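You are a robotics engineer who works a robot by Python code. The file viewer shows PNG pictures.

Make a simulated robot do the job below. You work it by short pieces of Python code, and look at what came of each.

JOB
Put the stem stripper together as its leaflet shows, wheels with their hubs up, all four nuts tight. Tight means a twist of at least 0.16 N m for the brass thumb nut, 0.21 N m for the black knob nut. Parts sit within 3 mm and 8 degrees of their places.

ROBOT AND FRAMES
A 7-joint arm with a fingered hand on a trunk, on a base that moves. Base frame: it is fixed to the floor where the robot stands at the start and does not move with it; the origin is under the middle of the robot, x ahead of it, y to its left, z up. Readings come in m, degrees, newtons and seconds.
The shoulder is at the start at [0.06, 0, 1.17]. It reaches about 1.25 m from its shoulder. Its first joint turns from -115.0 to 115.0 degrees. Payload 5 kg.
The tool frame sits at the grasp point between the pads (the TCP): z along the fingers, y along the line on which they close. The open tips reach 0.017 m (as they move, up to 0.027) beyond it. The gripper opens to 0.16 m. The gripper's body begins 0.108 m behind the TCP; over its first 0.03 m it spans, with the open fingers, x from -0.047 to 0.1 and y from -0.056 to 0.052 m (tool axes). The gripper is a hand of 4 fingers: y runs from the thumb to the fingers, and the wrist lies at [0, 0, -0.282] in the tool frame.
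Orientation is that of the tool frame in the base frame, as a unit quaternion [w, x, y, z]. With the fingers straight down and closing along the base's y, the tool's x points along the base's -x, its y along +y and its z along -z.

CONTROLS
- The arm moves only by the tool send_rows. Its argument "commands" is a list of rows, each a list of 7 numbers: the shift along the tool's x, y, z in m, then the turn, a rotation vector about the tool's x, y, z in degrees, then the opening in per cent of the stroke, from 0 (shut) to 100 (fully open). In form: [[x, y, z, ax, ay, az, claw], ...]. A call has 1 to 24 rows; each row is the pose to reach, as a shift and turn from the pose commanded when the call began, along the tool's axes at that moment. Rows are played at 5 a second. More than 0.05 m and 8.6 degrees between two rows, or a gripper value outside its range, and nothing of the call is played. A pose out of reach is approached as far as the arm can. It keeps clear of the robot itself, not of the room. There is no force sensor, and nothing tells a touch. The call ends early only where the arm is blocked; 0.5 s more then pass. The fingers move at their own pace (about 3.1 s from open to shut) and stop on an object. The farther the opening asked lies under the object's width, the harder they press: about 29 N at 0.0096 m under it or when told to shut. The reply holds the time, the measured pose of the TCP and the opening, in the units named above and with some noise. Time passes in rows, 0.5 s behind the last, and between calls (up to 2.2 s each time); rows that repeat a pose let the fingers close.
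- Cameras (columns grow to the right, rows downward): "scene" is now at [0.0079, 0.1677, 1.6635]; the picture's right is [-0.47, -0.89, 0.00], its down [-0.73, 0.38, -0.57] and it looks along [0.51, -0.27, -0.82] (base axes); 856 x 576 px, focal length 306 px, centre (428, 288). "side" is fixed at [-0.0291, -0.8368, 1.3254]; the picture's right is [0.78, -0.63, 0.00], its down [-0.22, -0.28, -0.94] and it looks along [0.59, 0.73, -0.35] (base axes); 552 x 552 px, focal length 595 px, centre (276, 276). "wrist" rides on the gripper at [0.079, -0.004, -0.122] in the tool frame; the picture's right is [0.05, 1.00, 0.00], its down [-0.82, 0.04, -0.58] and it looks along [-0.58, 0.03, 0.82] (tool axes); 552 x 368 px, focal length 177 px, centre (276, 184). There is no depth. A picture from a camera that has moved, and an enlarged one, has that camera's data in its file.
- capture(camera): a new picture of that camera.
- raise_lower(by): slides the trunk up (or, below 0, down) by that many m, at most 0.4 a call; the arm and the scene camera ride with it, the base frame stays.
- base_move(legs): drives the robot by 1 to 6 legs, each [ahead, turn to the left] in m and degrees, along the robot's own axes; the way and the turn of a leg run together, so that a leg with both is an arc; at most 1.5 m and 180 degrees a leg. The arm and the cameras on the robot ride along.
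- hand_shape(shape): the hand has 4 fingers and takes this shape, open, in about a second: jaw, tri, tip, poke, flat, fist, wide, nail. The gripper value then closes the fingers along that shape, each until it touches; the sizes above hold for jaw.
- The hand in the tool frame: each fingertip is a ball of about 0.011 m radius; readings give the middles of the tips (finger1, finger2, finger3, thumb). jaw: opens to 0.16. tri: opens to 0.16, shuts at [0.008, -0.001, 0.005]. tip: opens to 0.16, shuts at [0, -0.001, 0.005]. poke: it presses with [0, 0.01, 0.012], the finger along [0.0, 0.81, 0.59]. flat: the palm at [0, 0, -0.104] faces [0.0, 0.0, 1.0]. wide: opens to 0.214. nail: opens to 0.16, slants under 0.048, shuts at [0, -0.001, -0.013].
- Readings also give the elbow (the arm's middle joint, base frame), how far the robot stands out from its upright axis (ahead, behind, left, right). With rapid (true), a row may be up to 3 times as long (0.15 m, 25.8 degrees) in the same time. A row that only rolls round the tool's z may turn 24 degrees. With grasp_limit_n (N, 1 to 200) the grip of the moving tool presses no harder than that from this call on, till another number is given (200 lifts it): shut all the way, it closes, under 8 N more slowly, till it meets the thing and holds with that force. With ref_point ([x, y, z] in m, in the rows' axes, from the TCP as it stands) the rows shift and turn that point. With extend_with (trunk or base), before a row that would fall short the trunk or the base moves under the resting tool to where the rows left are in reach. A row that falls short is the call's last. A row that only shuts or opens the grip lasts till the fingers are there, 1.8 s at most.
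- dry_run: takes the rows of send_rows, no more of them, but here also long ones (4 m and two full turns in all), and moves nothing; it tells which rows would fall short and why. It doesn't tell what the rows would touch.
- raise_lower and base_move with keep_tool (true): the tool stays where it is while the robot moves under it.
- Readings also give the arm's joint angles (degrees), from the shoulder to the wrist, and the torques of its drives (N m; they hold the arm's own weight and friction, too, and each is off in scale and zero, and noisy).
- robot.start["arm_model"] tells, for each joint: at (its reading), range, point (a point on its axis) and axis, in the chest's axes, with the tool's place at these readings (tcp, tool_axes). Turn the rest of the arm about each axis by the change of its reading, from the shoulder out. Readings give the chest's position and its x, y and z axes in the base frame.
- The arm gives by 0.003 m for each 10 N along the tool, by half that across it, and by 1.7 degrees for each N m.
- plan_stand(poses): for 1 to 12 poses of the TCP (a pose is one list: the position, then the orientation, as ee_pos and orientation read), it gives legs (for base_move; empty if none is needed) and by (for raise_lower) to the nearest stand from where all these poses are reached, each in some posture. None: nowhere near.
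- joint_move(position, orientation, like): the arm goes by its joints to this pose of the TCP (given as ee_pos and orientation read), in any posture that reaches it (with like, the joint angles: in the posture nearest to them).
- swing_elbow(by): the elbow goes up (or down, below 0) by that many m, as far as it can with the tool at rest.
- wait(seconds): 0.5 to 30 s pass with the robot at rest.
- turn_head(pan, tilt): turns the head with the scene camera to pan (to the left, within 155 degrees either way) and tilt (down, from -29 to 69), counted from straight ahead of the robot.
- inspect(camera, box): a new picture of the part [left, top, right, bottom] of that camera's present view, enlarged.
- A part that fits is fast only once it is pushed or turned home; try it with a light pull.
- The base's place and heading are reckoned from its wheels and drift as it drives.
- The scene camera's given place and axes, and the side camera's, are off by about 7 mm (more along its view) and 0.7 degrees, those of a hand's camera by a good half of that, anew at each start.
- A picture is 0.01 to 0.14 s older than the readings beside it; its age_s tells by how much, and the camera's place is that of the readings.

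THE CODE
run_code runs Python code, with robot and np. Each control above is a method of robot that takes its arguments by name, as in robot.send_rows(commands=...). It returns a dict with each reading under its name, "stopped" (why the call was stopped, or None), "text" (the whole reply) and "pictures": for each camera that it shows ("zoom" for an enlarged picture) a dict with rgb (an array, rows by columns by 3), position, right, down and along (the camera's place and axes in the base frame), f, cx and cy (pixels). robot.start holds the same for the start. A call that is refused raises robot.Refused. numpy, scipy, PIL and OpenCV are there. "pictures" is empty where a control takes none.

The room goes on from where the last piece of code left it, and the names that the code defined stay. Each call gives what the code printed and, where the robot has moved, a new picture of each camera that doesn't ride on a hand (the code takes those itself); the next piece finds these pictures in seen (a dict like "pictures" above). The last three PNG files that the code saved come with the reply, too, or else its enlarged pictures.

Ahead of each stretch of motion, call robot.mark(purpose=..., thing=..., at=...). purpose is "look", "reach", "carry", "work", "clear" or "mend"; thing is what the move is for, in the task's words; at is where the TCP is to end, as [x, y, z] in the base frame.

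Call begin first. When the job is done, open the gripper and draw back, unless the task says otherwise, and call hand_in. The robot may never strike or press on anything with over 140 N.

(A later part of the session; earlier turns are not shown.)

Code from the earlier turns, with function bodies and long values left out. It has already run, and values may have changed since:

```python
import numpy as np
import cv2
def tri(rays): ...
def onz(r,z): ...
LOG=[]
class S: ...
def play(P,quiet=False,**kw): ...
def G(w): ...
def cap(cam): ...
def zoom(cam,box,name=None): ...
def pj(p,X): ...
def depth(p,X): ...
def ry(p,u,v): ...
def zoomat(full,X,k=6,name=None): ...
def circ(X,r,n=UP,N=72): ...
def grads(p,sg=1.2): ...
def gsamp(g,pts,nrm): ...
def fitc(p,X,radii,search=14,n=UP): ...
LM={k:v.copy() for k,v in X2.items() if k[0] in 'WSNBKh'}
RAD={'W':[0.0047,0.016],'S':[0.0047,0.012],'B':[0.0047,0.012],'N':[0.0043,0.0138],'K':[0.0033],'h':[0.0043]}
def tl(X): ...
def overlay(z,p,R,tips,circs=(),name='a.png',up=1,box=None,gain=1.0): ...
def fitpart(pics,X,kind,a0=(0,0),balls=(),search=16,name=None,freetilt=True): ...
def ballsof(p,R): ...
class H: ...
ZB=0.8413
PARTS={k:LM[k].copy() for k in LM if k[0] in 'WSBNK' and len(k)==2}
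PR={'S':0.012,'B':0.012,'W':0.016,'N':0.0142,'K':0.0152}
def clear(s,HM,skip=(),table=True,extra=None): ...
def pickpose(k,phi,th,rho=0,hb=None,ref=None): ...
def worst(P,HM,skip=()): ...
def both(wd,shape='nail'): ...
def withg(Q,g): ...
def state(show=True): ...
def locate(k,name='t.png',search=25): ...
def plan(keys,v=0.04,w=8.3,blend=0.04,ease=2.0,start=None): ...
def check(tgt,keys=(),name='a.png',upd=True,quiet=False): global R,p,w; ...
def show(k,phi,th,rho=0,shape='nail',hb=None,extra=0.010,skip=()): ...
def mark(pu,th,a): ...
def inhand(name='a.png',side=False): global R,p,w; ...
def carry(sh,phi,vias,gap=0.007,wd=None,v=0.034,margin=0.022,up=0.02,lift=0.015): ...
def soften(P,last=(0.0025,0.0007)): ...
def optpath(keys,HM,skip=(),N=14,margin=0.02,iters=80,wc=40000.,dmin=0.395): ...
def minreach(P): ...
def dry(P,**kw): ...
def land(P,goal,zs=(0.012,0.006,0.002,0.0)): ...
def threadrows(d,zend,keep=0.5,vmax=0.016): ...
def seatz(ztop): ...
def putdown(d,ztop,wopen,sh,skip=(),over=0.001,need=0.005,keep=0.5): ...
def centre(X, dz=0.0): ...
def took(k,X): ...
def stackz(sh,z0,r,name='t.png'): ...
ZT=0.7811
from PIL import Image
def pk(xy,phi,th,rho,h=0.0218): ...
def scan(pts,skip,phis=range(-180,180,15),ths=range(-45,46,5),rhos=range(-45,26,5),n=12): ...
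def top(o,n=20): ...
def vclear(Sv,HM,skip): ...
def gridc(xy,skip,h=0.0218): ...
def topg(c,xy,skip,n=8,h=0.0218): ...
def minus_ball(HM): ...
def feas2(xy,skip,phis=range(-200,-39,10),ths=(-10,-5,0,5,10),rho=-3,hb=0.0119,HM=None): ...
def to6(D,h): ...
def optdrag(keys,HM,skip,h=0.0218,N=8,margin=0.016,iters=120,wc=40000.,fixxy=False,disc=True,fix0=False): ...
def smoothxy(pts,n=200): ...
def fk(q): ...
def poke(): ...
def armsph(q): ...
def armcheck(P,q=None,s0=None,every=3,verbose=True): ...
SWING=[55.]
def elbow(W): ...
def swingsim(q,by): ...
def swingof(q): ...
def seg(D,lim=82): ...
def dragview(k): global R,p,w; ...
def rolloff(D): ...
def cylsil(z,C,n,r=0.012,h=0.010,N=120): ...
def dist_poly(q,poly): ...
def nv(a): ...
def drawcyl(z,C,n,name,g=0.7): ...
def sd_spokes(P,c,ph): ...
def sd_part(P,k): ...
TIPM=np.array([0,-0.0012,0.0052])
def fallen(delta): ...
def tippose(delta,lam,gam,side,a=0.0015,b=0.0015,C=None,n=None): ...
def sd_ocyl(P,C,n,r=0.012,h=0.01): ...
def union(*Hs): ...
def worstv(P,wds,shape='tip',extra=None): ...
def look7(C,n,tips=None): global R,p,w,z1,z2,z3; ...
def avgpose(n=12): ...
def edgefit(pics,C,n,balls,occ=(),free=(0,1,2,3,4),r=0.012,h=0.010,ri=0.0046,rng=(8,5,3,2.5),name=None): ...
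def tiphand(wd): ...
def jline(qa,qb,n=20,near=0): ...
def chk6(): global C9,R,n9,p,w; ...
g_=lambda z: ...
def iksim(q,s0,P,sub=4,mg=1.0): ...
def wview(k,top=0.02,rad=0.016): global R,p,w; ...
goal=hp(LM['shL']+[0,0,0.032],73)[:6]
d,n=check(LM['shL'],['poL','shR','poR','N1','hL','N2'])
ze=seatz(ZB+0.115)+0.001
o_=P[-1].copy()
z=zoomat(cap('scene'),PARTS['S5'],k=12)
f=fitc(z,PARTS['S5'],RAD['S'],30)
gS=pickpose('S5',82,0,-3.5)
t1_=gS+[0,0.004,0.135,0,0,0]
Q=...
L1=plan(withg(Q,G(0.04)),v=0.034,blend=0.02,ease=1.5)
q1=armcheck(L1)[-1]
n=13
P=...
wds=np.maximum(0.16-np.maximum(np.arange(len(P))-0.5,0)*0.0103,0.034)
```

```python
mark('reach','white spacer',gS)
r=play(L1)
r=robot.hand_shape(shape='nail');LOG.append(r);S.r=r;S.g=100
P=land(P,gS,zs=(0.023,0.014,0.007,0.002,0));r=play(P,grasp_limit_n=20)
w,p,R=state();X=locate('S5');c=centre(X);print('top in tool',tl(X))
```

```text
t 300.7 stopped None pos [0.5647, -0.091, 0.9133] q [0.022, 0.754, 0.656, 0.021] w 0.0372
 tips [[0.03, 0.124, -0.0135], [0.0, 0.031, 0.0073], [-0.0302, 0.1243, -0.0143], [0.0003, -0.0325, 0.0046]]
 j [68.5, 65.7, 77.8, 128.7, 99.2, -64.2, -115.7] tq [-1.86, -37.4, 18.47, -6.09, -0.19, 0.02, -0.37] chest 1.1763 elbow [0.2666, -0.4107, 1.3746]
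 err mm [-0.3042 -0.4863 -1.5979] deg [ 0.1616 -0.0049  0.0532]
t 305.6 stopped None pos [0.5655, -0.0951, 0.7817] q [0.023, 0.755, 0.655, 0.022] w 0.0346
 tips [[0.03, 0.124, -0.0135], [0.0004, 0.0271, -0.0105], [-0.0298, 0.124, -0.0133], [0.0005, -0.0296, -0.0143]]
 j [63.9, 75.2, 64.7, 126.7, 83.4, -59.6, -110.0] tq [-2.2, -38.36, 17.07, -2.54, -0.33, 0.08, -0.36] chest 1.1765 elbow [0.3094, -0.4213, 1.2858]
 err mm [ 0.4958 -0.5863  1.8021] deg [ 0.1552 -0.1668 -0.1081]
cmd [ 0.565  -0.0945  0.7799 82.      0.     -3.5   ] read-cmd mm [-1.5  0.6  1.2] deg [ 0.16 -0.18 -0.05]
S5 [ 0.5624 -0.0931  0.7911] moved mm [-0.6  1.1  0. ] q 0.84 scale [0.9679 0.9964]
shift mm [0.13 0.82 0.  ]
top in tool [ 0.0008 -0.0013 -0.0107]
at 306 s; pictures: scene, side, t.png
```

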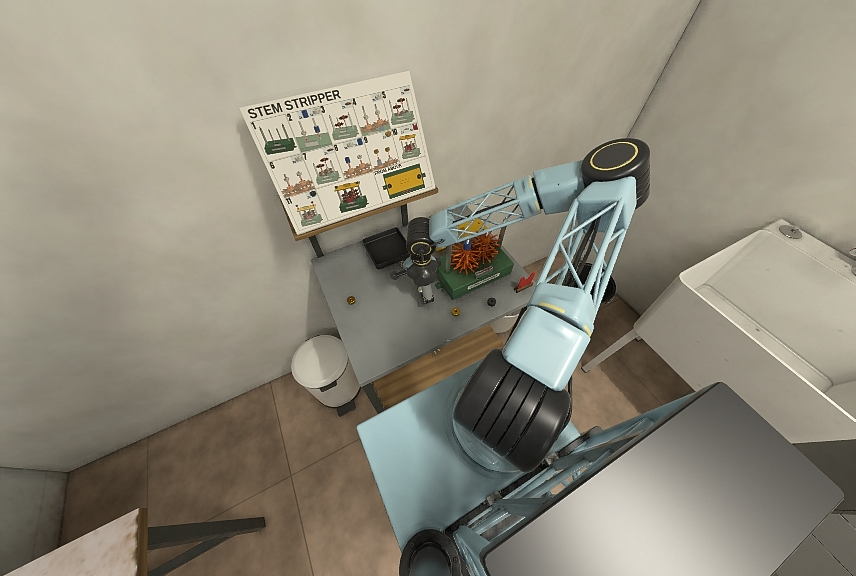

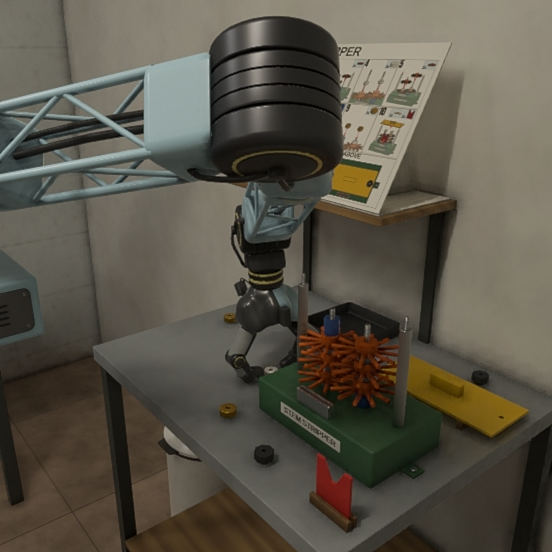

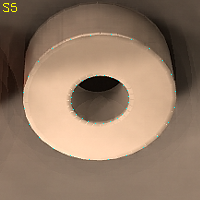

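```python
c[:2]=S.s[:2]+0.3*(c[:2]-S.s[:2]);c[6]=0
r=play(np.array([c,c,c]),grasp_limit_n=5)
w,p,R=state();X=locate('S5');print('in tool',tl(X))
z=zoomat(cap('side'),X,k=14);Image.fromarray((255*(z['rgb']/255.)**0.6).astype('uint8')).save('a.png')
z=zoomat(cap('wrist'),X,k=6);Image.fromarray((255*(z['rgb']/255.)**0.6).astype('uint8')).save('b.png')
```

```text
t 307.6 stopped None pos [0.5654, -0.0952, 0.7812] q [0.024, 0.754, 0.656, 0.022] w 0.0186
 tips [[0.0301, 0.1098, -0.0034], [-0.0004, 0.0165, -0.0121], [-0.0309, 0.1109, -0.0032], [0.0002, -0.0247, -0.0151]]
 j [63.9, 75.2, 64.7, 126.8, 83.1, -59.6, -109.8] tq [-1.67, -39.72, 17.48, -2.16, -0.08, 0.03, -0.37] chest 1.1765 elbow [0.3094, -0.4213, 1.2858]
 err mm [ 0.3576 -0.9314  1.3021] deg [ 0.0638 -0.2416  0.0512]
cmd [ 0.565  -0.0943  0.7799 82.      0.     -3.5   ] read-cmd mm [-0.9  0.3  0.6] deg [ 0.1  -0.36 -0.11]
S5 [ 0.5615 -0.0932  0.7911] moved mm [-1.5  1.   0. ] q 0.63 scale [0.9724 1.0038]
in tool [ 0.0005 -0.0024 -0.0111]
at 308 s; pictures: scene, side, t.png, a.png, b.png
```

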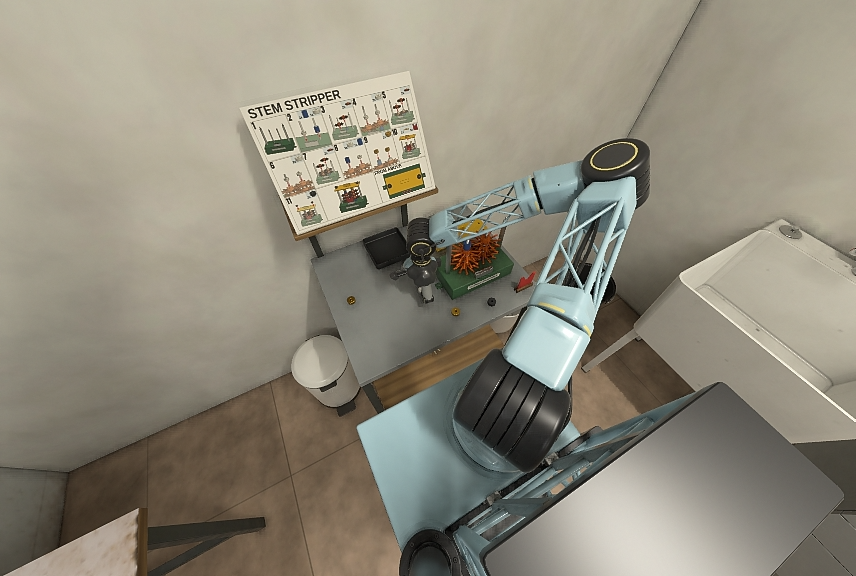

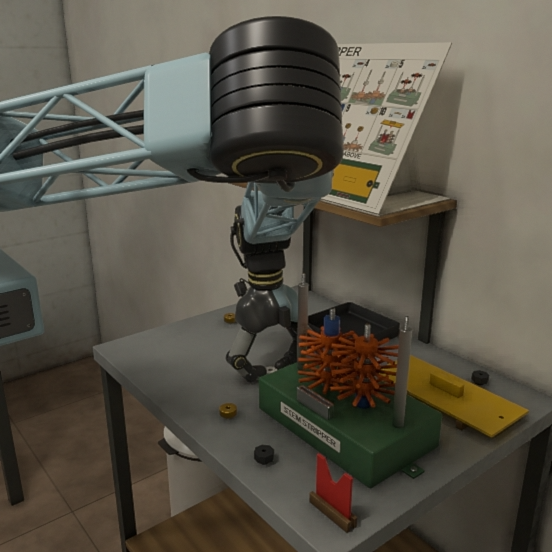

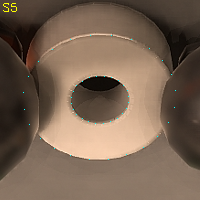

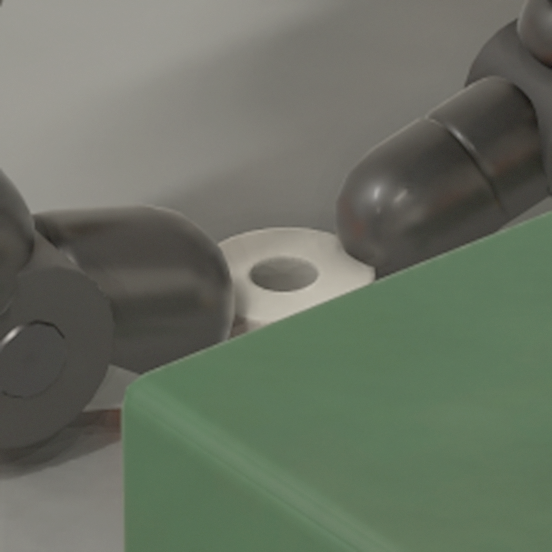

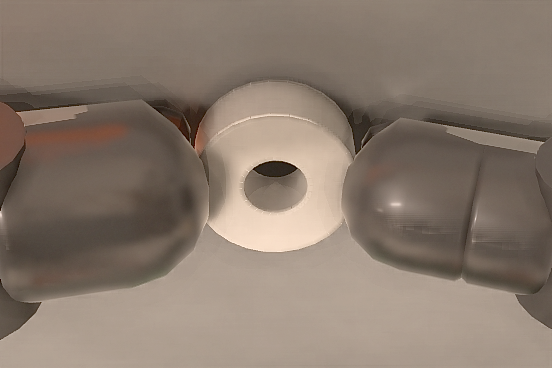

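```python
took('S5',X);mark('carry','white spacer to the right shaft',LM['shR'])
r=play(np.array([np.r_[S.s+[0,0,z,0,0,0],0] for z in(0.001,0.003,0.008,0.016,0.028,0.04,0.05)]))
X,F=inhand()
H.n=R.T@F['n'];S.ep=np.zeros(3);S.eR=np.eye(3);CH=np.array(S.r['chest position'])
goal,P=carry('shR',80,[[0.565,-0.11,0.98,82,0,-3.5],[0.56,-0.2,1.05,80,0,-3.5]],gap=0.006,v=0.028,margin=0.026);P=soften(P);qq=armcheck(P);print(P[::2].round(3))
```

```text
t 309.5 stopped None pos [0.566, -0.0942, 0.8288] q [0.023, 0.754, 0.656, 0.021] w 0.0161
 tips [[0.0302, 0.1004, 0.0023], [0.0003, 0.017, -0.0108], [-0.0297, 0.0992, 0.0022], [-0.0008, -0.0242, -0.0141]]
 j [65.6, 71.5, 69.2, 127.9, 89.0, -60.9, -112.0] tq [-1.76, -39.4, 18.54, -4.1, -0.03, -0.12, -0.42] chest 1.1766 elbow [0.2951, -0.4184, 1.3196]
 err mm [ 0.9576  0.0686 -1.0979] deg [ 0.0751 -0.08    0.0509]
cmd [ 0.565  -0.0943  0.8299 82.      0.     -3.5   ] read-cmd mm [-0.8 -1.2  0.3] deg [-0.04 -0.34 -0.05]
in hand [ 0.001  -0.002  -0.0107] expected [ 0.0005 -0.0024 -0.0111] tilt [-0.4  2.3] sc [-0.0128 -0.0783] inl 0.91
rows 15 worst [('poL', 24, 'f2', 8.7), ('shelf', 26, 'f1', 11.7), ('base', 32, 'f3', 0.0), ('shR', 34, 'part', 14.0), ('shL', 41, 'part', 13.0)]
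min reach 0.461 18
every row is in reach
 arm: [('poL', 94, 0), ('shelf', 112, 0), ('leaf', 117, 0), ('shL', 159, 0)] end q [  91.   67.   84.  117.  105.  -69. -147.] elbow [ 0.09 -0.46  1.36] limit margin [20. 77. 55. 14. 56. 45. 25.] min|j6| 61 max step 4
[[ 0.565 -0.094  0.835 82.     0.    -3.5    0.   ]
 [ 0.557 -0.098  0.875 82.17   0.936 -4.267  0.   ]
 [ 0.544 -0.112  0.924 82.508  1.523 -5.445  0.   ]
 [ 0.531 -0.13   0.971 82.811  1.665 -6.536  0.   ]
 [ 0.52  -0.158  1.014 82.883  1.509 -7.443  0.   ]
 [ 0.52  -0.206  1.028 82.25   0.944 -7.488  0.   ]
 [ 0.531 -0.256  1.018 81.37   0.283 -6.963  0.   ]
 [ 0.546 -0.305  1.005 80.474 -0.392 -6.401  0.   ]
 [ 0.554 -0.33   0.98  80.    -0.75  -6.104  0.   ]
 [ 0.554 -0.33   0.978 80.    -0.75  -6.104  0.   ]]
at 310 s; pictures: scene, side, a.png
```

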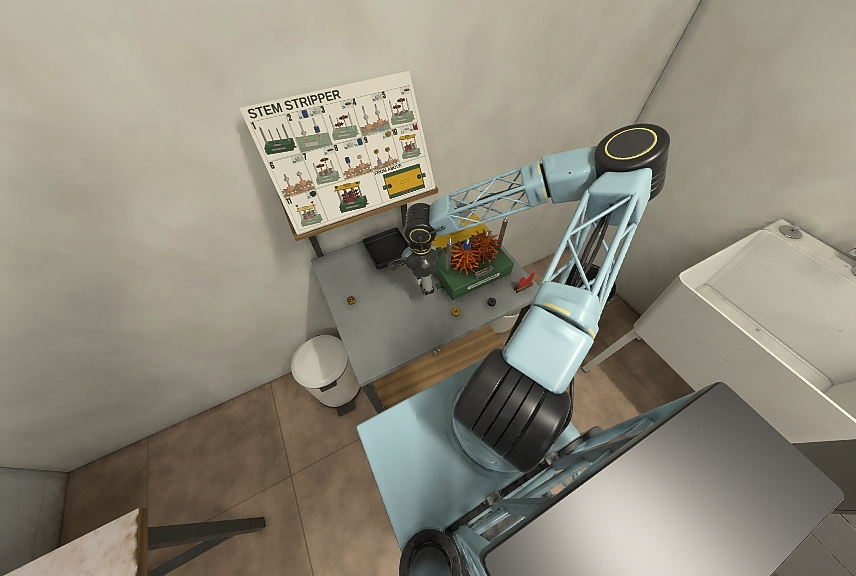

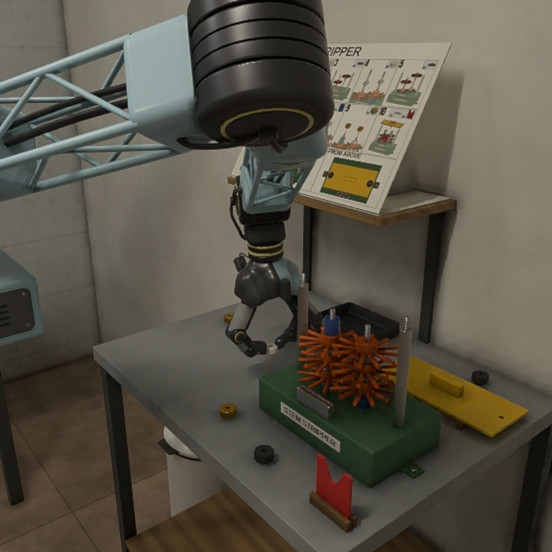

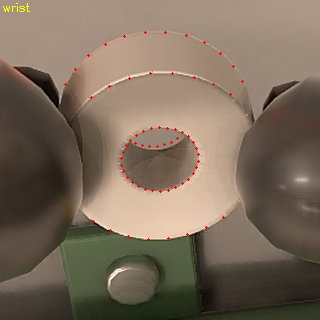

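```python
Xh=p+R@H.p;pics=[zoomat(w,Xh),zoomat(cap('side'),Xh,k=12)]
F=fitpart(pics,Xh,'S',a0=(0,0),balls=ballsof(p,R),name='t.png',search=30);X,e=tri([ry(z,*u) for z,u in zip(pics,F['uv'])]);print(tl(X),e,np.degrees(F['a']))
Image.fromarray((255*(zoomat(cap('side'),Xh,k=14)['rgb']/255.)**0.55).astype('uint8')).resize((828,828),Image.BICUBIC).save('a.png')
```

```text
[ 0.0002 -0.002  -0.0096] [np.float64(1.4062806468302983e-05), np.float64(1.4062806468286151e-05)] [-0.7176  2.6495]
at 310 s; pictures: t.png, a.png
```

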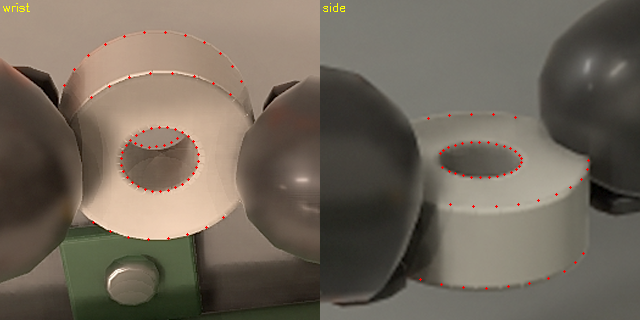

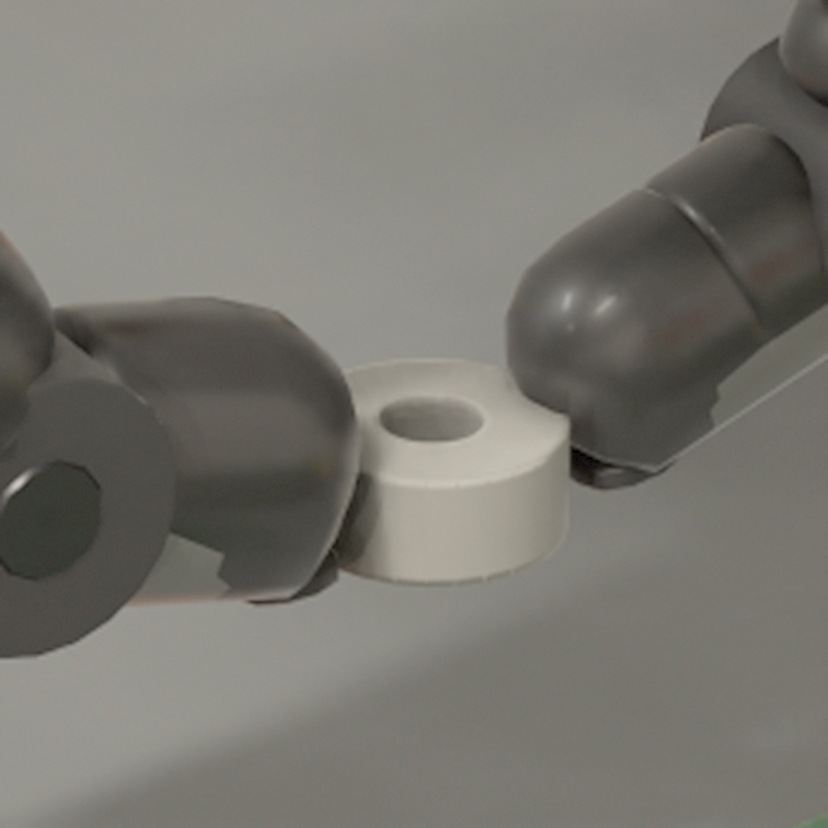

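```python
H.p=tl(X);H.n=R.T@F['n']
goal,P=carry('shR',80,[[0.565,-0.11,0.98,82,0,-3.5],[0.56,-0.2,1.05,80,0,-3.5]],gap=0.006,v=0.028,margin=0.026);P=soften(P)
mark('carry','white spacer onto the right shaft',goal);r=play(P)
if r['grip_width']>0.012: d,n=check(LM['shR'],['poL','shL','poR','N1','hL','N2'])
```

```text
rows 14 worst [('poL', 24, 'f2', 8.3), ('shelf', 26, 'f1', 10.7), ('base', 32, 'f3', 0.0), ('shR', 36, 'part', 13.0), ('shL', 40, 'part', 12.3)]
min reach 0.46 17
every row is in reach
t 313.6 stopped None pos [0.554, -0.3294, 0.9788] q [0.036, 0.764, 0.642, 0.043] w 0.0164
 tips [[0.0302, 0.1004, 0.0023], [0.0003, 0.017, -0.0108], [-0.0305, 0.0994, 0.0007], [-0.0008, -0.0242, -0.0141]]
 j [91.5, 67.4, 84.5, 117.4, 105.4, -69.3, -146.7] tq [-2.24, -39.56, 20.12, -7.41, -0.11, 0.2, -0.36] chest 1.1753 elbow [0.0911, -0.463, 1.3645]
 err mm [ 0.5201  0.4217 -0.1931] deg [0.0315 0.0254 0.144 ]
cmd [ 0.5535 -0.3298  0.979  80.     -1.0906 -6.366 ] read-cmd mm [-1.5 -0.2  0.2] deg [-0.08  0.03  0.03]
pose fix mm [ 0.26 -0.05  1.15] deg [-0.05 -0.08 -0.07] res [-0.5 -0.6  1.   1.1] ['shL', 'hL']
top [ 0.55   -0.3295  0.9893] miss [0.03 0.03] in tool [ 0.0001 -0.002  -0.0093] tilt [ 1.2 -1.9] sc [0.0051 0.0054] inl 0.92
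bottom - target mm [-0.17 -0.04  6.98]
at 314 s; pictures: scene, side, a.png
```

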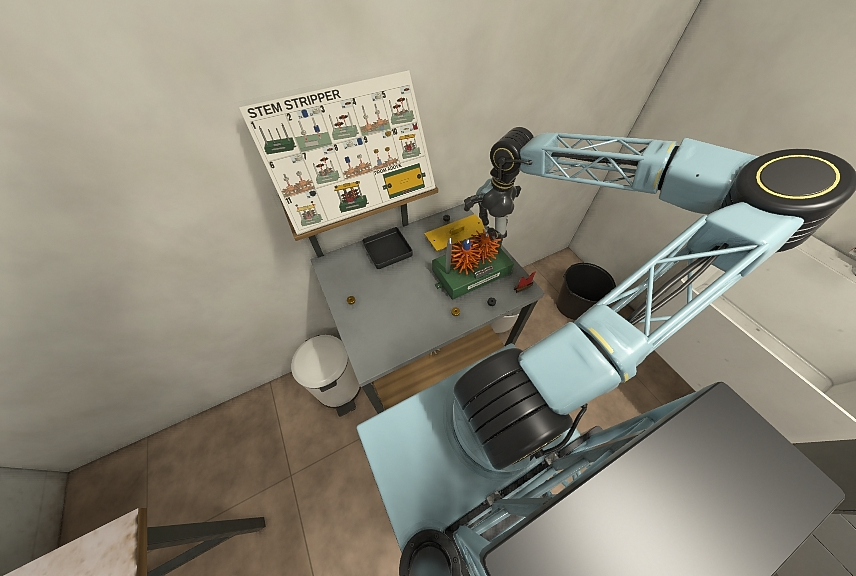

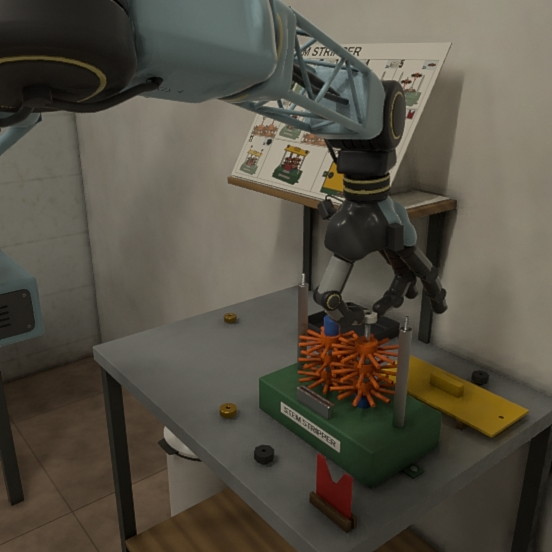

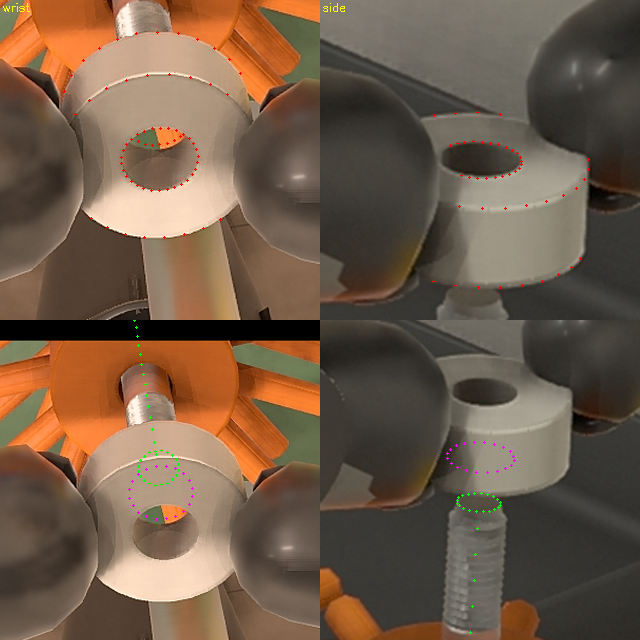

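```python
r=putdown(d,ZB+0.115,0.034,'shR',over=0.002)
stackz('shR',ZB+0.115,0.012)
zoom('scene',[330,135,430,205],'a.png');zoom('scene',[280,160,380,230],'b.png')
```

```text
lowest 0.8729930897059085 [(np.float64(0.003932848603400894), 'shR', np.str_('palm')), (np.float64(0.0055807361298826335), 'poR', np.str_('palm'))]
seat at 0.9472582845057861 end 0.9492582845057861
t 316.8 stopped None pos [0.5535, -0.3308, 0.9481] q [0.036, 0.764, 0.642, 0.043] w 0.0346
 tips [[0.0299, 0.1234, -0.0143], [-0.0003, 0.0282, -0.0128], [-0.0301, 0.1237, -0.0136], [0.0001, -0.0298, -0.0131]]
 j [90.7, 68.8, 81.8, 117.9, 102.7, -67.4, -145.6] tq [-2.0, -39.44, 20.29, -6.91, 0.02, 0.15, -0.42] chest 1.1753 elbow [0.0971, -0.4677, 1.3514]
 err mm [ 0.0909 -0.9461 -1.1583] deg [0.0315 0.0254 0.144 ]
shR top above base 114.0 mm lateral 0.53 q 0.53 [1.0415]
at 317 s; pictures: scene, side, t.png, a.png, b.png
```

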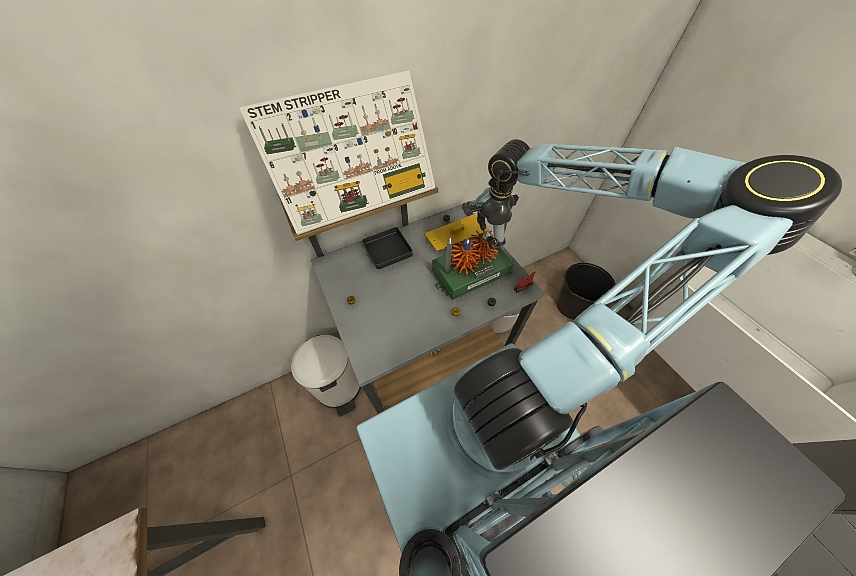

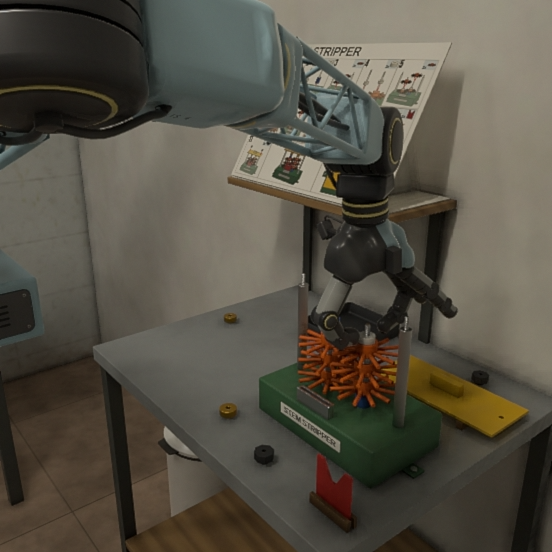

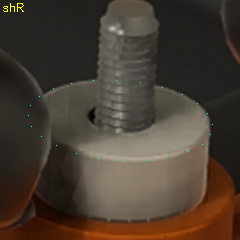

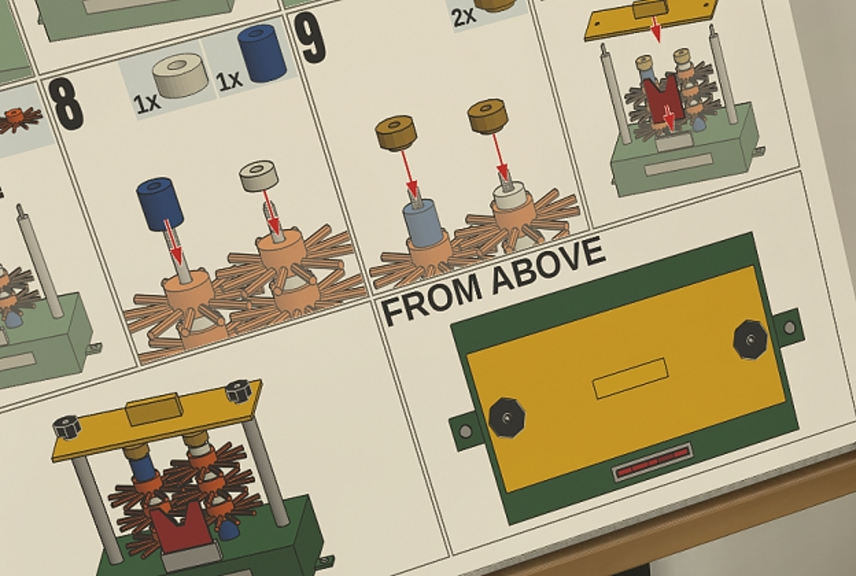

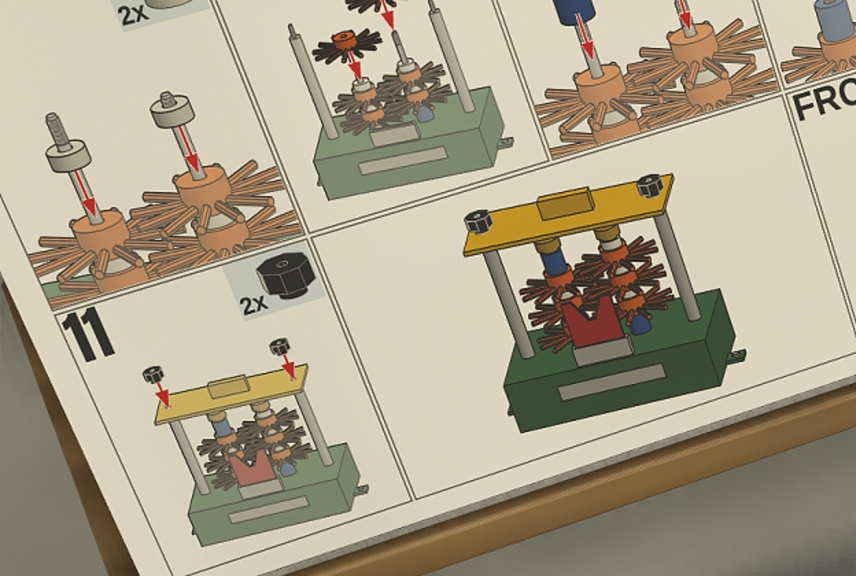

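```python
fs=cap('side');fc=cap('scene');ims=[]
for k in('N2','K1'):
    c=PARTS[k]
    for full,kk in((fs,16),(fc,30)):
        z=zoomat(full,c-[0,0,0.006],k=kk);im=(255*(z['rgb']/255.)**0.55).astype('uint8')
        for h_,r_ in((0,PR[k[0]]),(c[2]-ZT,PR[k[0]])):
            for q in pj(z,circ(c-[0,0,h_],r_,N=24)): cv2.circle(im,(int(q[0]),int(q[1])),1,(255,0,0),-1)
        u,v=pj(z,c-[0,0,0.006]);hh=int(0.022*z['f']/depth(z,c));im=im[max(int(v)-hh,0):int(v)+hh,max(int(u)-hh,0):int(u)+hh];ims.append(cv2.resize(im,(480,480),interpolation=cv2.INTER_CUBIC))
Image.fromarray(np.vstack([np.hstack(ims[:2]),np.hstack(ims[2:])])).save('a.png')
zoom('scene',[372,118,402,140],'b.png')
```

```text
at 317 s; pictures: a.png, b.png
```

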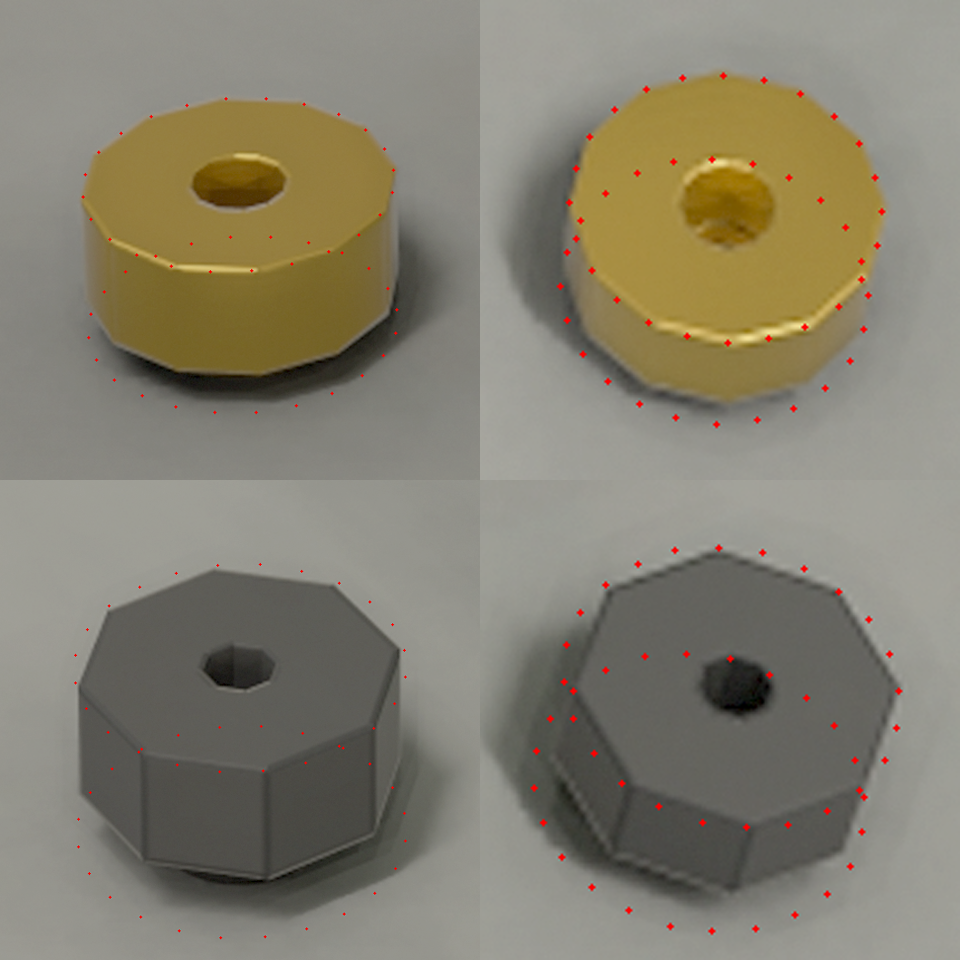

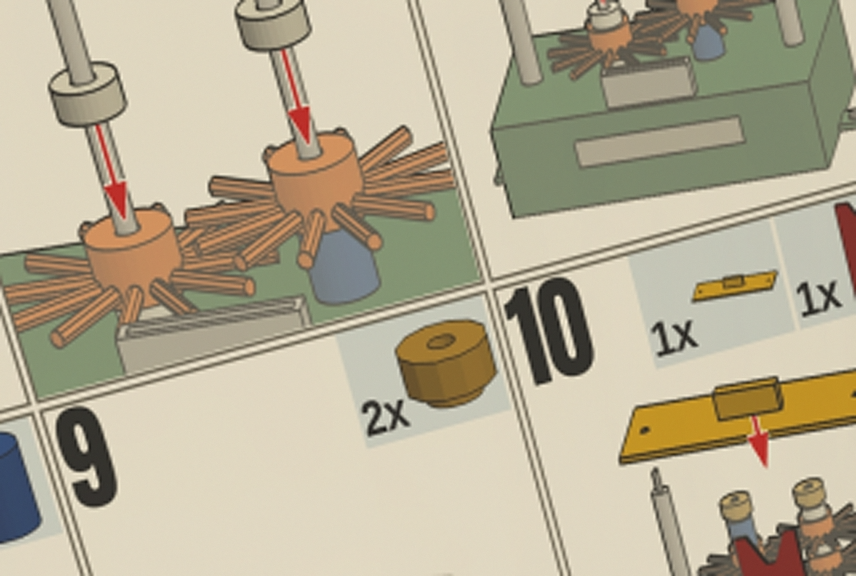

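```python
CH=np.array(S.r['chest position']);SWING[0]=70
def flats(k,nsides,rad):
    z=zoomat(cap('scene'),PARTS[k],k=24);g=grads(z);best=[]
    for a in np.arange(0,360/nsides,0.5):
        sc=0
        for i in range(nsides):
            t=np.radians(a+i*360/nsides);nn=np.array([np.cos(t),np.sin(t),0]);tt=np.array([-nn[1],nn[0],0]);ap=rad*np.cos(np.pi/nsides);hl=rad*np.sin(np.pi/nsides)
            e=pj(z,PARTS[k]+nn*ap+np.outer(np.linspace(-0.85,0.85,9)*hl,tt));d=e[-1]-e[0];n2=np.array([d[1],-d[0]])/np.linalg.norm(d)
            sc+=max(gsamp(g,e+n2*o,np.tile(n2,(9,1))).mean() for o in np.arange(-2,2.1,0.5))
        best.append((sc,a))
    return max(best)[1]
FL={k:flats(k,n_,r_) for k,n_,r_ in(('N2',12,0.0141),('N1',12,0.0141),('K1',8,0.015),('K2',8,0.015))};print('flat normals',FL)
for phi in(105,115,125,135,-60):
    s=pickpose('N2',phi,0,-2.5,0.0128,TIPM);print(phi,[(round(float(c[0])*1000,1),c[1],str(c[2])) for c in clear(s,tiphand(0.038),skip=('N2',))[:4]])
def turnrange(sh,ztop,HM,skip=(),step=10):
    return [(phi,)+(lambda c:(round(float(c[0])*1000),c[1],str(c[2])))(clear(np.r_[LM[sh][:2],ztop-0.0045+0.0052,phi,0,0],HM,skip=(sh,)+tuple(skip))[0]) for phi in range(-260,121,step)]
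for sh,sk in(('shR',('S5','W1')),('shL',('B2','W6'))): print(sh,turnrange(sh,ZB+0.130,tiphand(0.036),sk))
```

```text
flat normals {'N2': np.float64(16.5), 'N1': np.float64(22.0), 'K1': np.float64(38.0), 'K2': np.float64(16.5)}
105 [(-4.7, 'base', 'f3'), (5.9, 'tabL', 'f1'), (9.2, 'table', 'f1'), (16.2, 'poL', 'f3')]
115 [(7.3, 'tabL', 'f1'), (9.2, 'table', 'f1'), (9.7, 'base', 'f1'), (34.2, 'poL', 'f3')]
125 [(9.2, 'table', 'f1'), (19.4, 'tabL', 'f1'), (22.3, 'base', 'f3'), (49.0, 'poL', 'f3')]
135 [(9.2, 'table', 'f1'), (32.5, 'base', 'f3'), (35.7, 'tabL', 'f1'), (48.8, 'W6', 'palm')]
-60 [(9.2, 'table', 'f1'), (13.0, 'W6', 'cam'), (22.0, 'base', 'thumb'), (36.3, 'W3', 'cam')]
shR [(-260, 32, 'S6', 'f2'), (-250, 32, 'S6', 'f2'), (-240, 32, 'S6', 'f2'), (-230, 26, 'poR', 'thumb'), (-220, 18, 'poR', 'thumb'), (-210, 9, 'poR', 'thumb'), (-200, -1, 'poL', 'f1'), (-190, -5, 'poL', 'f1'), (-180, -3, 'poR', 'thumb'), (-170, -6, 'poL', 'f3'), (-160, 0, 'poL', 'f3'), (-150, 10, 'poR', 'thumb'), (-140, 18, 'poR', 'thumb'), (-130, 27, 'poR', 'thumb'), (-120, 32, 'S6', 'f2'), (-110, 32, 'S6', 'f2'), (-100, 32, 'S6', 'f2'), (-90, 32, 'S6', 'f2'), (-80, 32, 'S6', 'f2'), (-70, 32, 'S6', 'f2'), (-60, 32, 'S6', 'f2'), (-50, 23, 'poR', 'f1'), (-40, 12, 'poR', 'f1'), (-30, 3, 'poR', 'f1'), (-20, 1, 'poR', 'f1'), (-10, 7, 'poR', 'f1'), (0, 5, 'poR', 'f2'), (10, 6, 'poR', 'f1'), (20, 0, 'poR', 'f1'), (30, 4, 'poR', 'f1'), (40, 13, 'poR', 'f1'), (50, 23, 'poR', 'f1'), (60, 32, 'S6', 'f2'), (70, 32, 'S6', 'f2'), (80, 32, 'S6', 'f2'), (90, 32, 'S6', 'f2'), (100, 32, 'S6', 'f2'), (110, 32, 'S6', 'f2'), (120, 32, 'S6', 'f2')]
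shL [(-260, 27, 'W1', 'thumb'), (-250, 24, 'W1', 'thumb'), (-240, 22, 'W1', 'thumb'), (-230, 21, 'W1', 'thumb'), (-220, 12, 'poL', 'f1'), (-210, 3, 'poL', 'f1'), (-200, 1, 'poL', 'f1'), (-190, 7, 'poL', 'f2'), (-180, 5, 'poL', 'f2'), (-170, 6, 'poL', 'f1'), (-160, 1, 'poL', 'f1'), (-150, 4, 'poL', 'f1'), (-140, 13, 'poL', 'f1'), (-130, 21, 'W1', 'thumb'), (-120, 22, 'W1', 'thumb'), (-110, 24, 'W1', 'thumb'), (-100, 27, 'W1', 'thumb'), (-90, 29, 'W1', 'f2'), (-80, 26, 'W1', 'f2'), (-70, 24, 'W1', 'f2'), (-60, 22, 'W1', 'f2'), (-50, 20, 'W1', 'f2'), (-40, 18, 'poL', 'thumb'), (-30, 9, 'poL', 'thumb'), (-20, -1, 'poR', 'f1'), (-10, -5, 'poR', 'f1'), (0, -4, 'poL', 'thumb'), (10, -6, 'poR', 'f3'), (20, 0, 'poR', 'f3'), (30, 10, 'poL', 'thumb'), (40, 18, 'poL', 'thumb'), (50, 20, 'W1', 'f2'), (60, 22, 'W1', 'f2'), (70, 24, 'W1', 'f2'), (80, 27, 'W1', 'f2'), (90, 29, 'W1', 'f2'), (100, 27, 'W1', 'thumb'), (110, 24, 'W1', 'thumb'), (120, 22, 'W1', 'thumb')]
at 317 s; pictures: 1135_zoom.png, 1137_zoom.png, 1139_zoom.png
```

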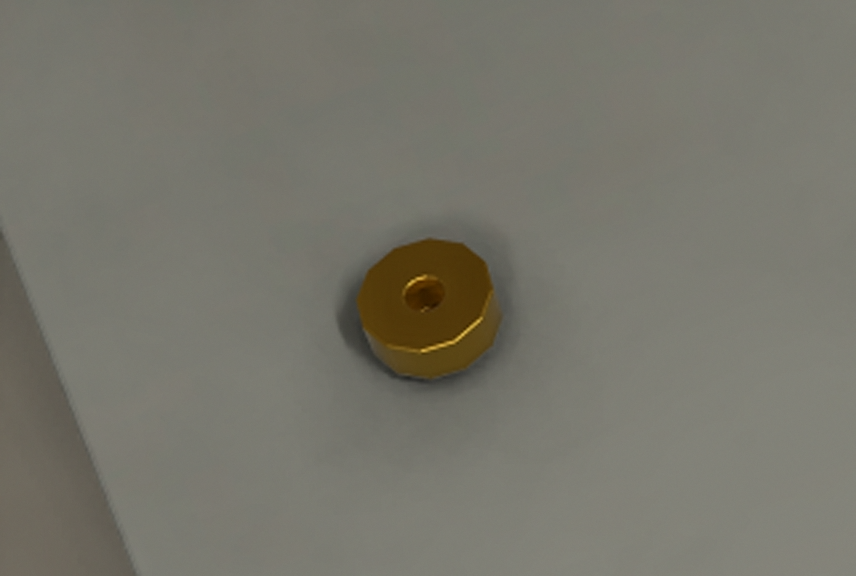

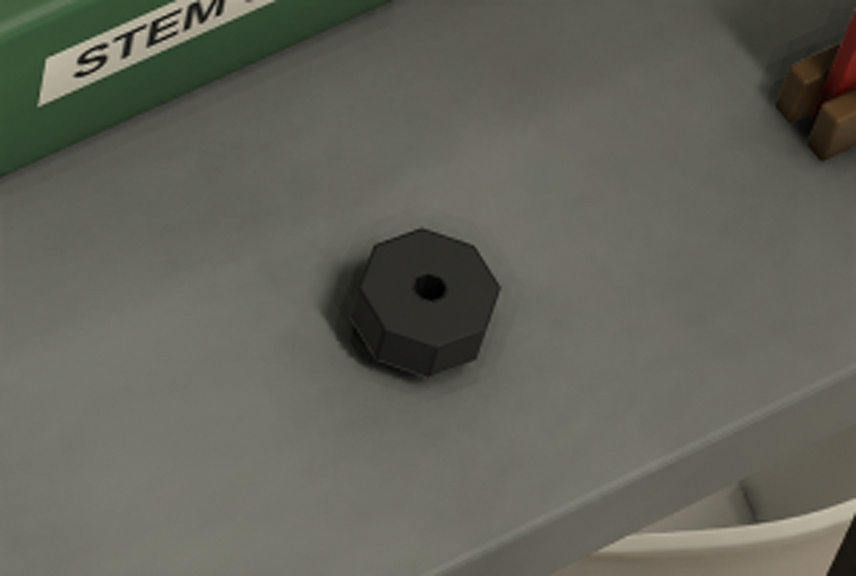

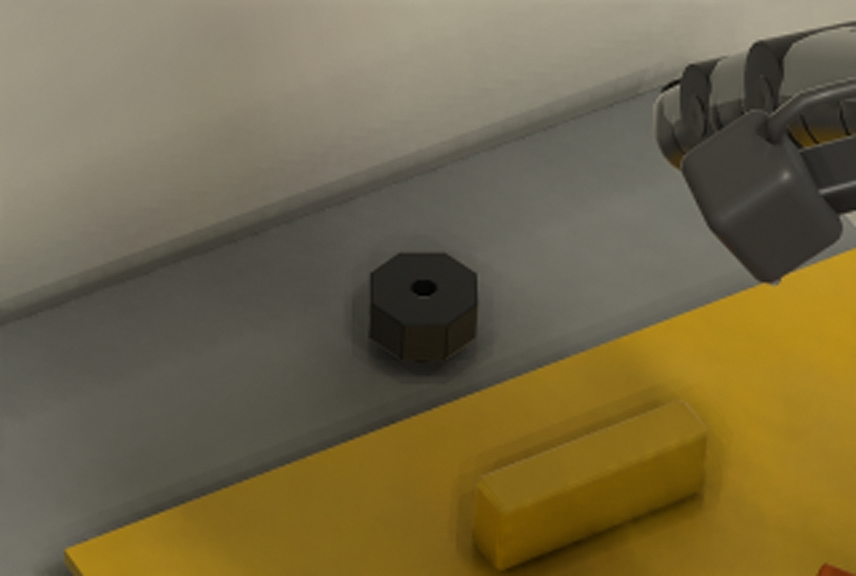

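```python
gN=pickpose('N2',130,0,-2.5,0.0128,TIPM);t1_=gN+[0,0.01,0.14,-8,0,0];S.ep=np.zeros(3);S.eR=np.eye(3)
Q=optpath([S.s+[0,0,0.05,0,0,0],[0.50,-0.27,1.05,92,0,-4],[0.44,-0.17,1.01,112,0,-3],t1_],both(0.04),margin=0.025,N=10,iters=200,dmin=0.40)
L1=plan(withg(Q,G(0.04)),v=0.034,blend=0.02,ease=1.5);worst(L1,both(0.04));q1=armcheck(L1)[-1];print(L1[::2].round(3))
print('open hand',[(round(float(c[0])*1000,1),c[1],str(c[2])) for c in clear(t1_,both(0.16,'tip'))[:3]])
n=13;P=np.array([np.r_[t1_+(gN+[0,0,0.026,0,0,0]-t1_)*(np.sin(u*np.pi/2)*0.5+0.5*u),G(0.038)] for u in np.linspace(0,1,n+1)[1:]])
wds=np.maximum(0.16-np.maximum(np.arange(len(P))-0.5,0)*0.0103,0.038);worstv(P,wds);qq=armcheck(land(P,gN),q1,t1_);print(minreach(P));dry(np.vstack([L1,P[::2],np.r_[gN,20]]))
```

```text
rows 11 worst [('S5', 11, 'thumb', 0.0), ('shR', 15, 'thumb', 0.0), ('W1', 16, 'thumb', 0.0), ('poL', 24, 'f2', 5.3), ('S6', 36, 'thumb', 0.0)]
 arm: [('poR', 204, 0), ('poL', 219, 10), ('shelf', 228, 0), ('leaf', 232, 0)] end q [  89.   68.   88.  143.  101.  -69. -161.] elbow [ 0.11 -0.46  1.36] limit margin [19. 84. 52.  4. 54. 43.  9.] min|j6| 68 max step 3
[[  0.553  -0.33    0.96   80.     -1.091  -6.366  22.083]
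 [  0.542  -0.306   1.005  85.288  -0.948  -6.413  25.   ]
 [  0.515  -0.247   1.018  98.326  -0.621  -6.395  25.   ]
 [  0.486  -0.189   1.014 111.312  -0.443  -5.558  25.   ]
 [  0.452  -0.153   0.971 119.53   -0.717  -3.259  25.   ]
 [  0.428  -0.142   0.939 122.     -0.     -2.5    25.   ]]
open hand [(53.9, 'poL', 'f3'), (85.2, 'W6', 'f3'), (96.2, 'W3', 'f3')]
rows 13 [('N2', 17.3, 'thumb', 12), ('base', 30.9, 'f2', 12), ('poL', 53.7, 'f3', 0.5), ('table', 55.5, 'f1', 12), ('W6', 65.9, 'palm', 10), ('W3', 84.5, 'f3', 4.5)]
 arm: [('poL', 119, 16), ('shL', 153, 16), ('shR', 188, 16), ('slot', 205, 16)] end q [  85.   78.   69.  141.   80.  -65. -164.] elbow [ 0.15 -0.49  1.26] limit margin [23. 77. 61.  4. 65. 46.  7.] min|j6| 65 max step 2
0.389
19 rows; min reach 0.389 ; every row is in reach
at 317 s; pictures: scene, side
```

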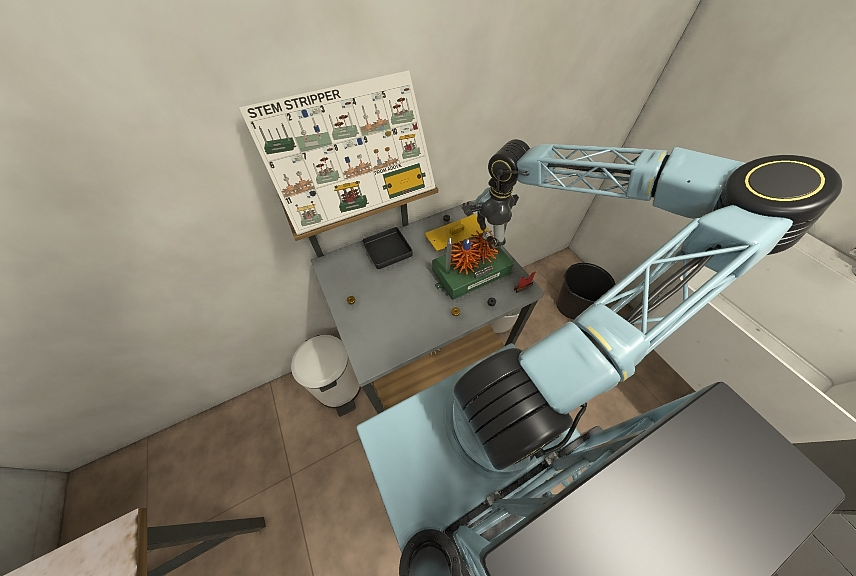

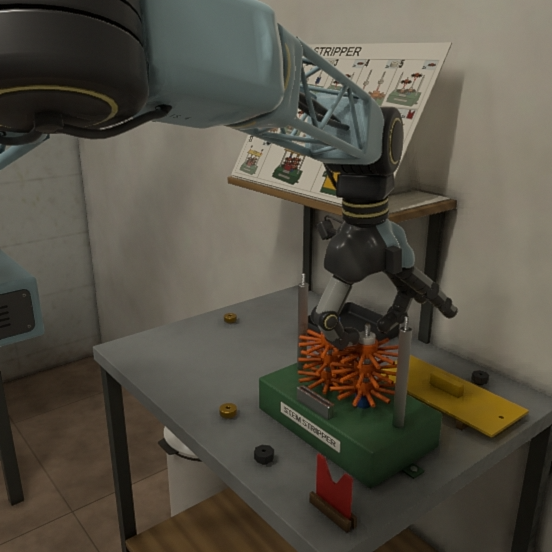

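```python
t1_=gN+[0.022,0.012,0.135,-8,0,0]
Q=optpath([S.s+[0,0,0.05,0,0,0],[0.51,-0.27,1.05,92,0,-4],[0.46,-0.17,1.01,112,0,-3],t1_],both(0.04),margin=0.025,N=10,iters=200,dmin=0.41)
L1=plan(withg(Q,G(0.04)),v=0.034,blend=0.02,ease=1.5);worst(L1,both(0.04));q1=armcheck(L1)[-1]
P=np.array([np.r_[t1_+(gN+[0,0,0.026,0,0,0]-t1_)*(np.sin(u*np.pi/2)*0.5+0.5*u),G(0.038)] for u in np.linspace(0,1,n+1)[1:]]);worstv(P,wds)
mark('reach','brass thumb nut',gN);r=play(L1,grasp_limit_n=20)
r=robot.hand_shape(shape='tip');LOG.append(r);S.r=r;S.g=100
r=play(land(P,gN,zs=(0.018,0.011,0.005,0.0015,0)))
w,p,R=state();X=locate('N2');m=p+R@TIPM;print('tips middle - top centre mm',((m-X)*1000).round(1),'top in tool',tl(X))
z=zoomat(cap('side'),X,k=10);overlay(z,p,R,r['fingertips'],circs=[(X,0.014)],name='a.png',gain=1.5)
```

```text
rows 11 worst [('S5', 11, 'thumb', 0.0), ('shR', 15, 'thumb', 0.0), ('W1', 16, 'thumb', 0.0), ('poL', 23, 'f2', 5.7), ('S6', 36, 'thumb', 0.0)]
 arm: [('poR', 203, 0), ('poL', 204, 10), ('shelf', 228, 0), ('leaf', 232, 0)] end q [  86.   68.   86.  140.  101.  -69. -161.] elbow [ 0.13 -0.46  1.36] limit margin [18. 83. 52.  7. 56. 45. 11.] min|j6| 68 max step 4
rows 13 [('N2', 17.3, 'thumb', 12), ('base', 30.9, 'f2', 12), ('poL', 44.5, 'f3', 0), ('table', 55.5, 'f1', 12), ('W6', 64.4, 'palm', 10), ('W3', 86.2, 'f3', 3.5)]
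t 319.5 stopped None pos [0.4493, -0.1399, 0.9345] q [0.011, 0.485, 0.874, 0.02] w 0.0394
 tips [[0.0291, 0.1254, -0.0151], [0.0002, 0.0314, -0.0125], [-0.0302, 0.1242, -0.0151], [0.0002, -0.0317, -0.0142]]
 j [86.4, 68.1, 85.9, 140.3, 100.5, -68.5, -160.5] tq [-2.21, -32.67, 16.68, -5.59, 0.02, 0.06, -0.39] chest 1.1761 elbow [0.1313, -0.4617, 1.3615]
 err mm [-1.1638 -0.0727  0.3526] deg [ 0.0699 -0.0934 -0.0533]
t 324.2 stopped None pos [0.4284, -0.1531, 0.8008] q [0.009, 0.423, 0.906, 0.02] w 0.0386
 tips [[0.0291, 0.1254, -0.0151], [0.0005, 0.0288, 0.0059], [-0.0302, 0.1237, -0.0145], [0.0011, -0.0303, 0.0036]]
 j [84.5, 77.5, 68.5, 140.9, 80.4, -64.3, -163.8] tq [-2.58, -34.97, 15.1, -1.14, -0.05, 0.23, -0.36] chest 1.1764 elbow [0.1438, -0.4853, 1.2683]
 err mm [-0.0638 -1.2727  1.6526] deg [ 0.0351  0.0127 -0.0538]
cmd [  0.4285  -0.1518   0.7991 130.       0.      -2.5   ] read-cmd mm [ 0.3 -1.4  1.9] deg [-0.01 -0.05 -0.19]
N2 [ 0.4276 -0.1522  0.7961] moved mm [-0.1  0.3  0. ] q 0.76 scale [0.9893 1.0178]
tips middle - top centre mm [ 0.3 -0.9 -1.2] top in tool [ 0.0009 -0.0008  0.004 ]
at 324 s; pictures: scene, side, t.png, a.png
```

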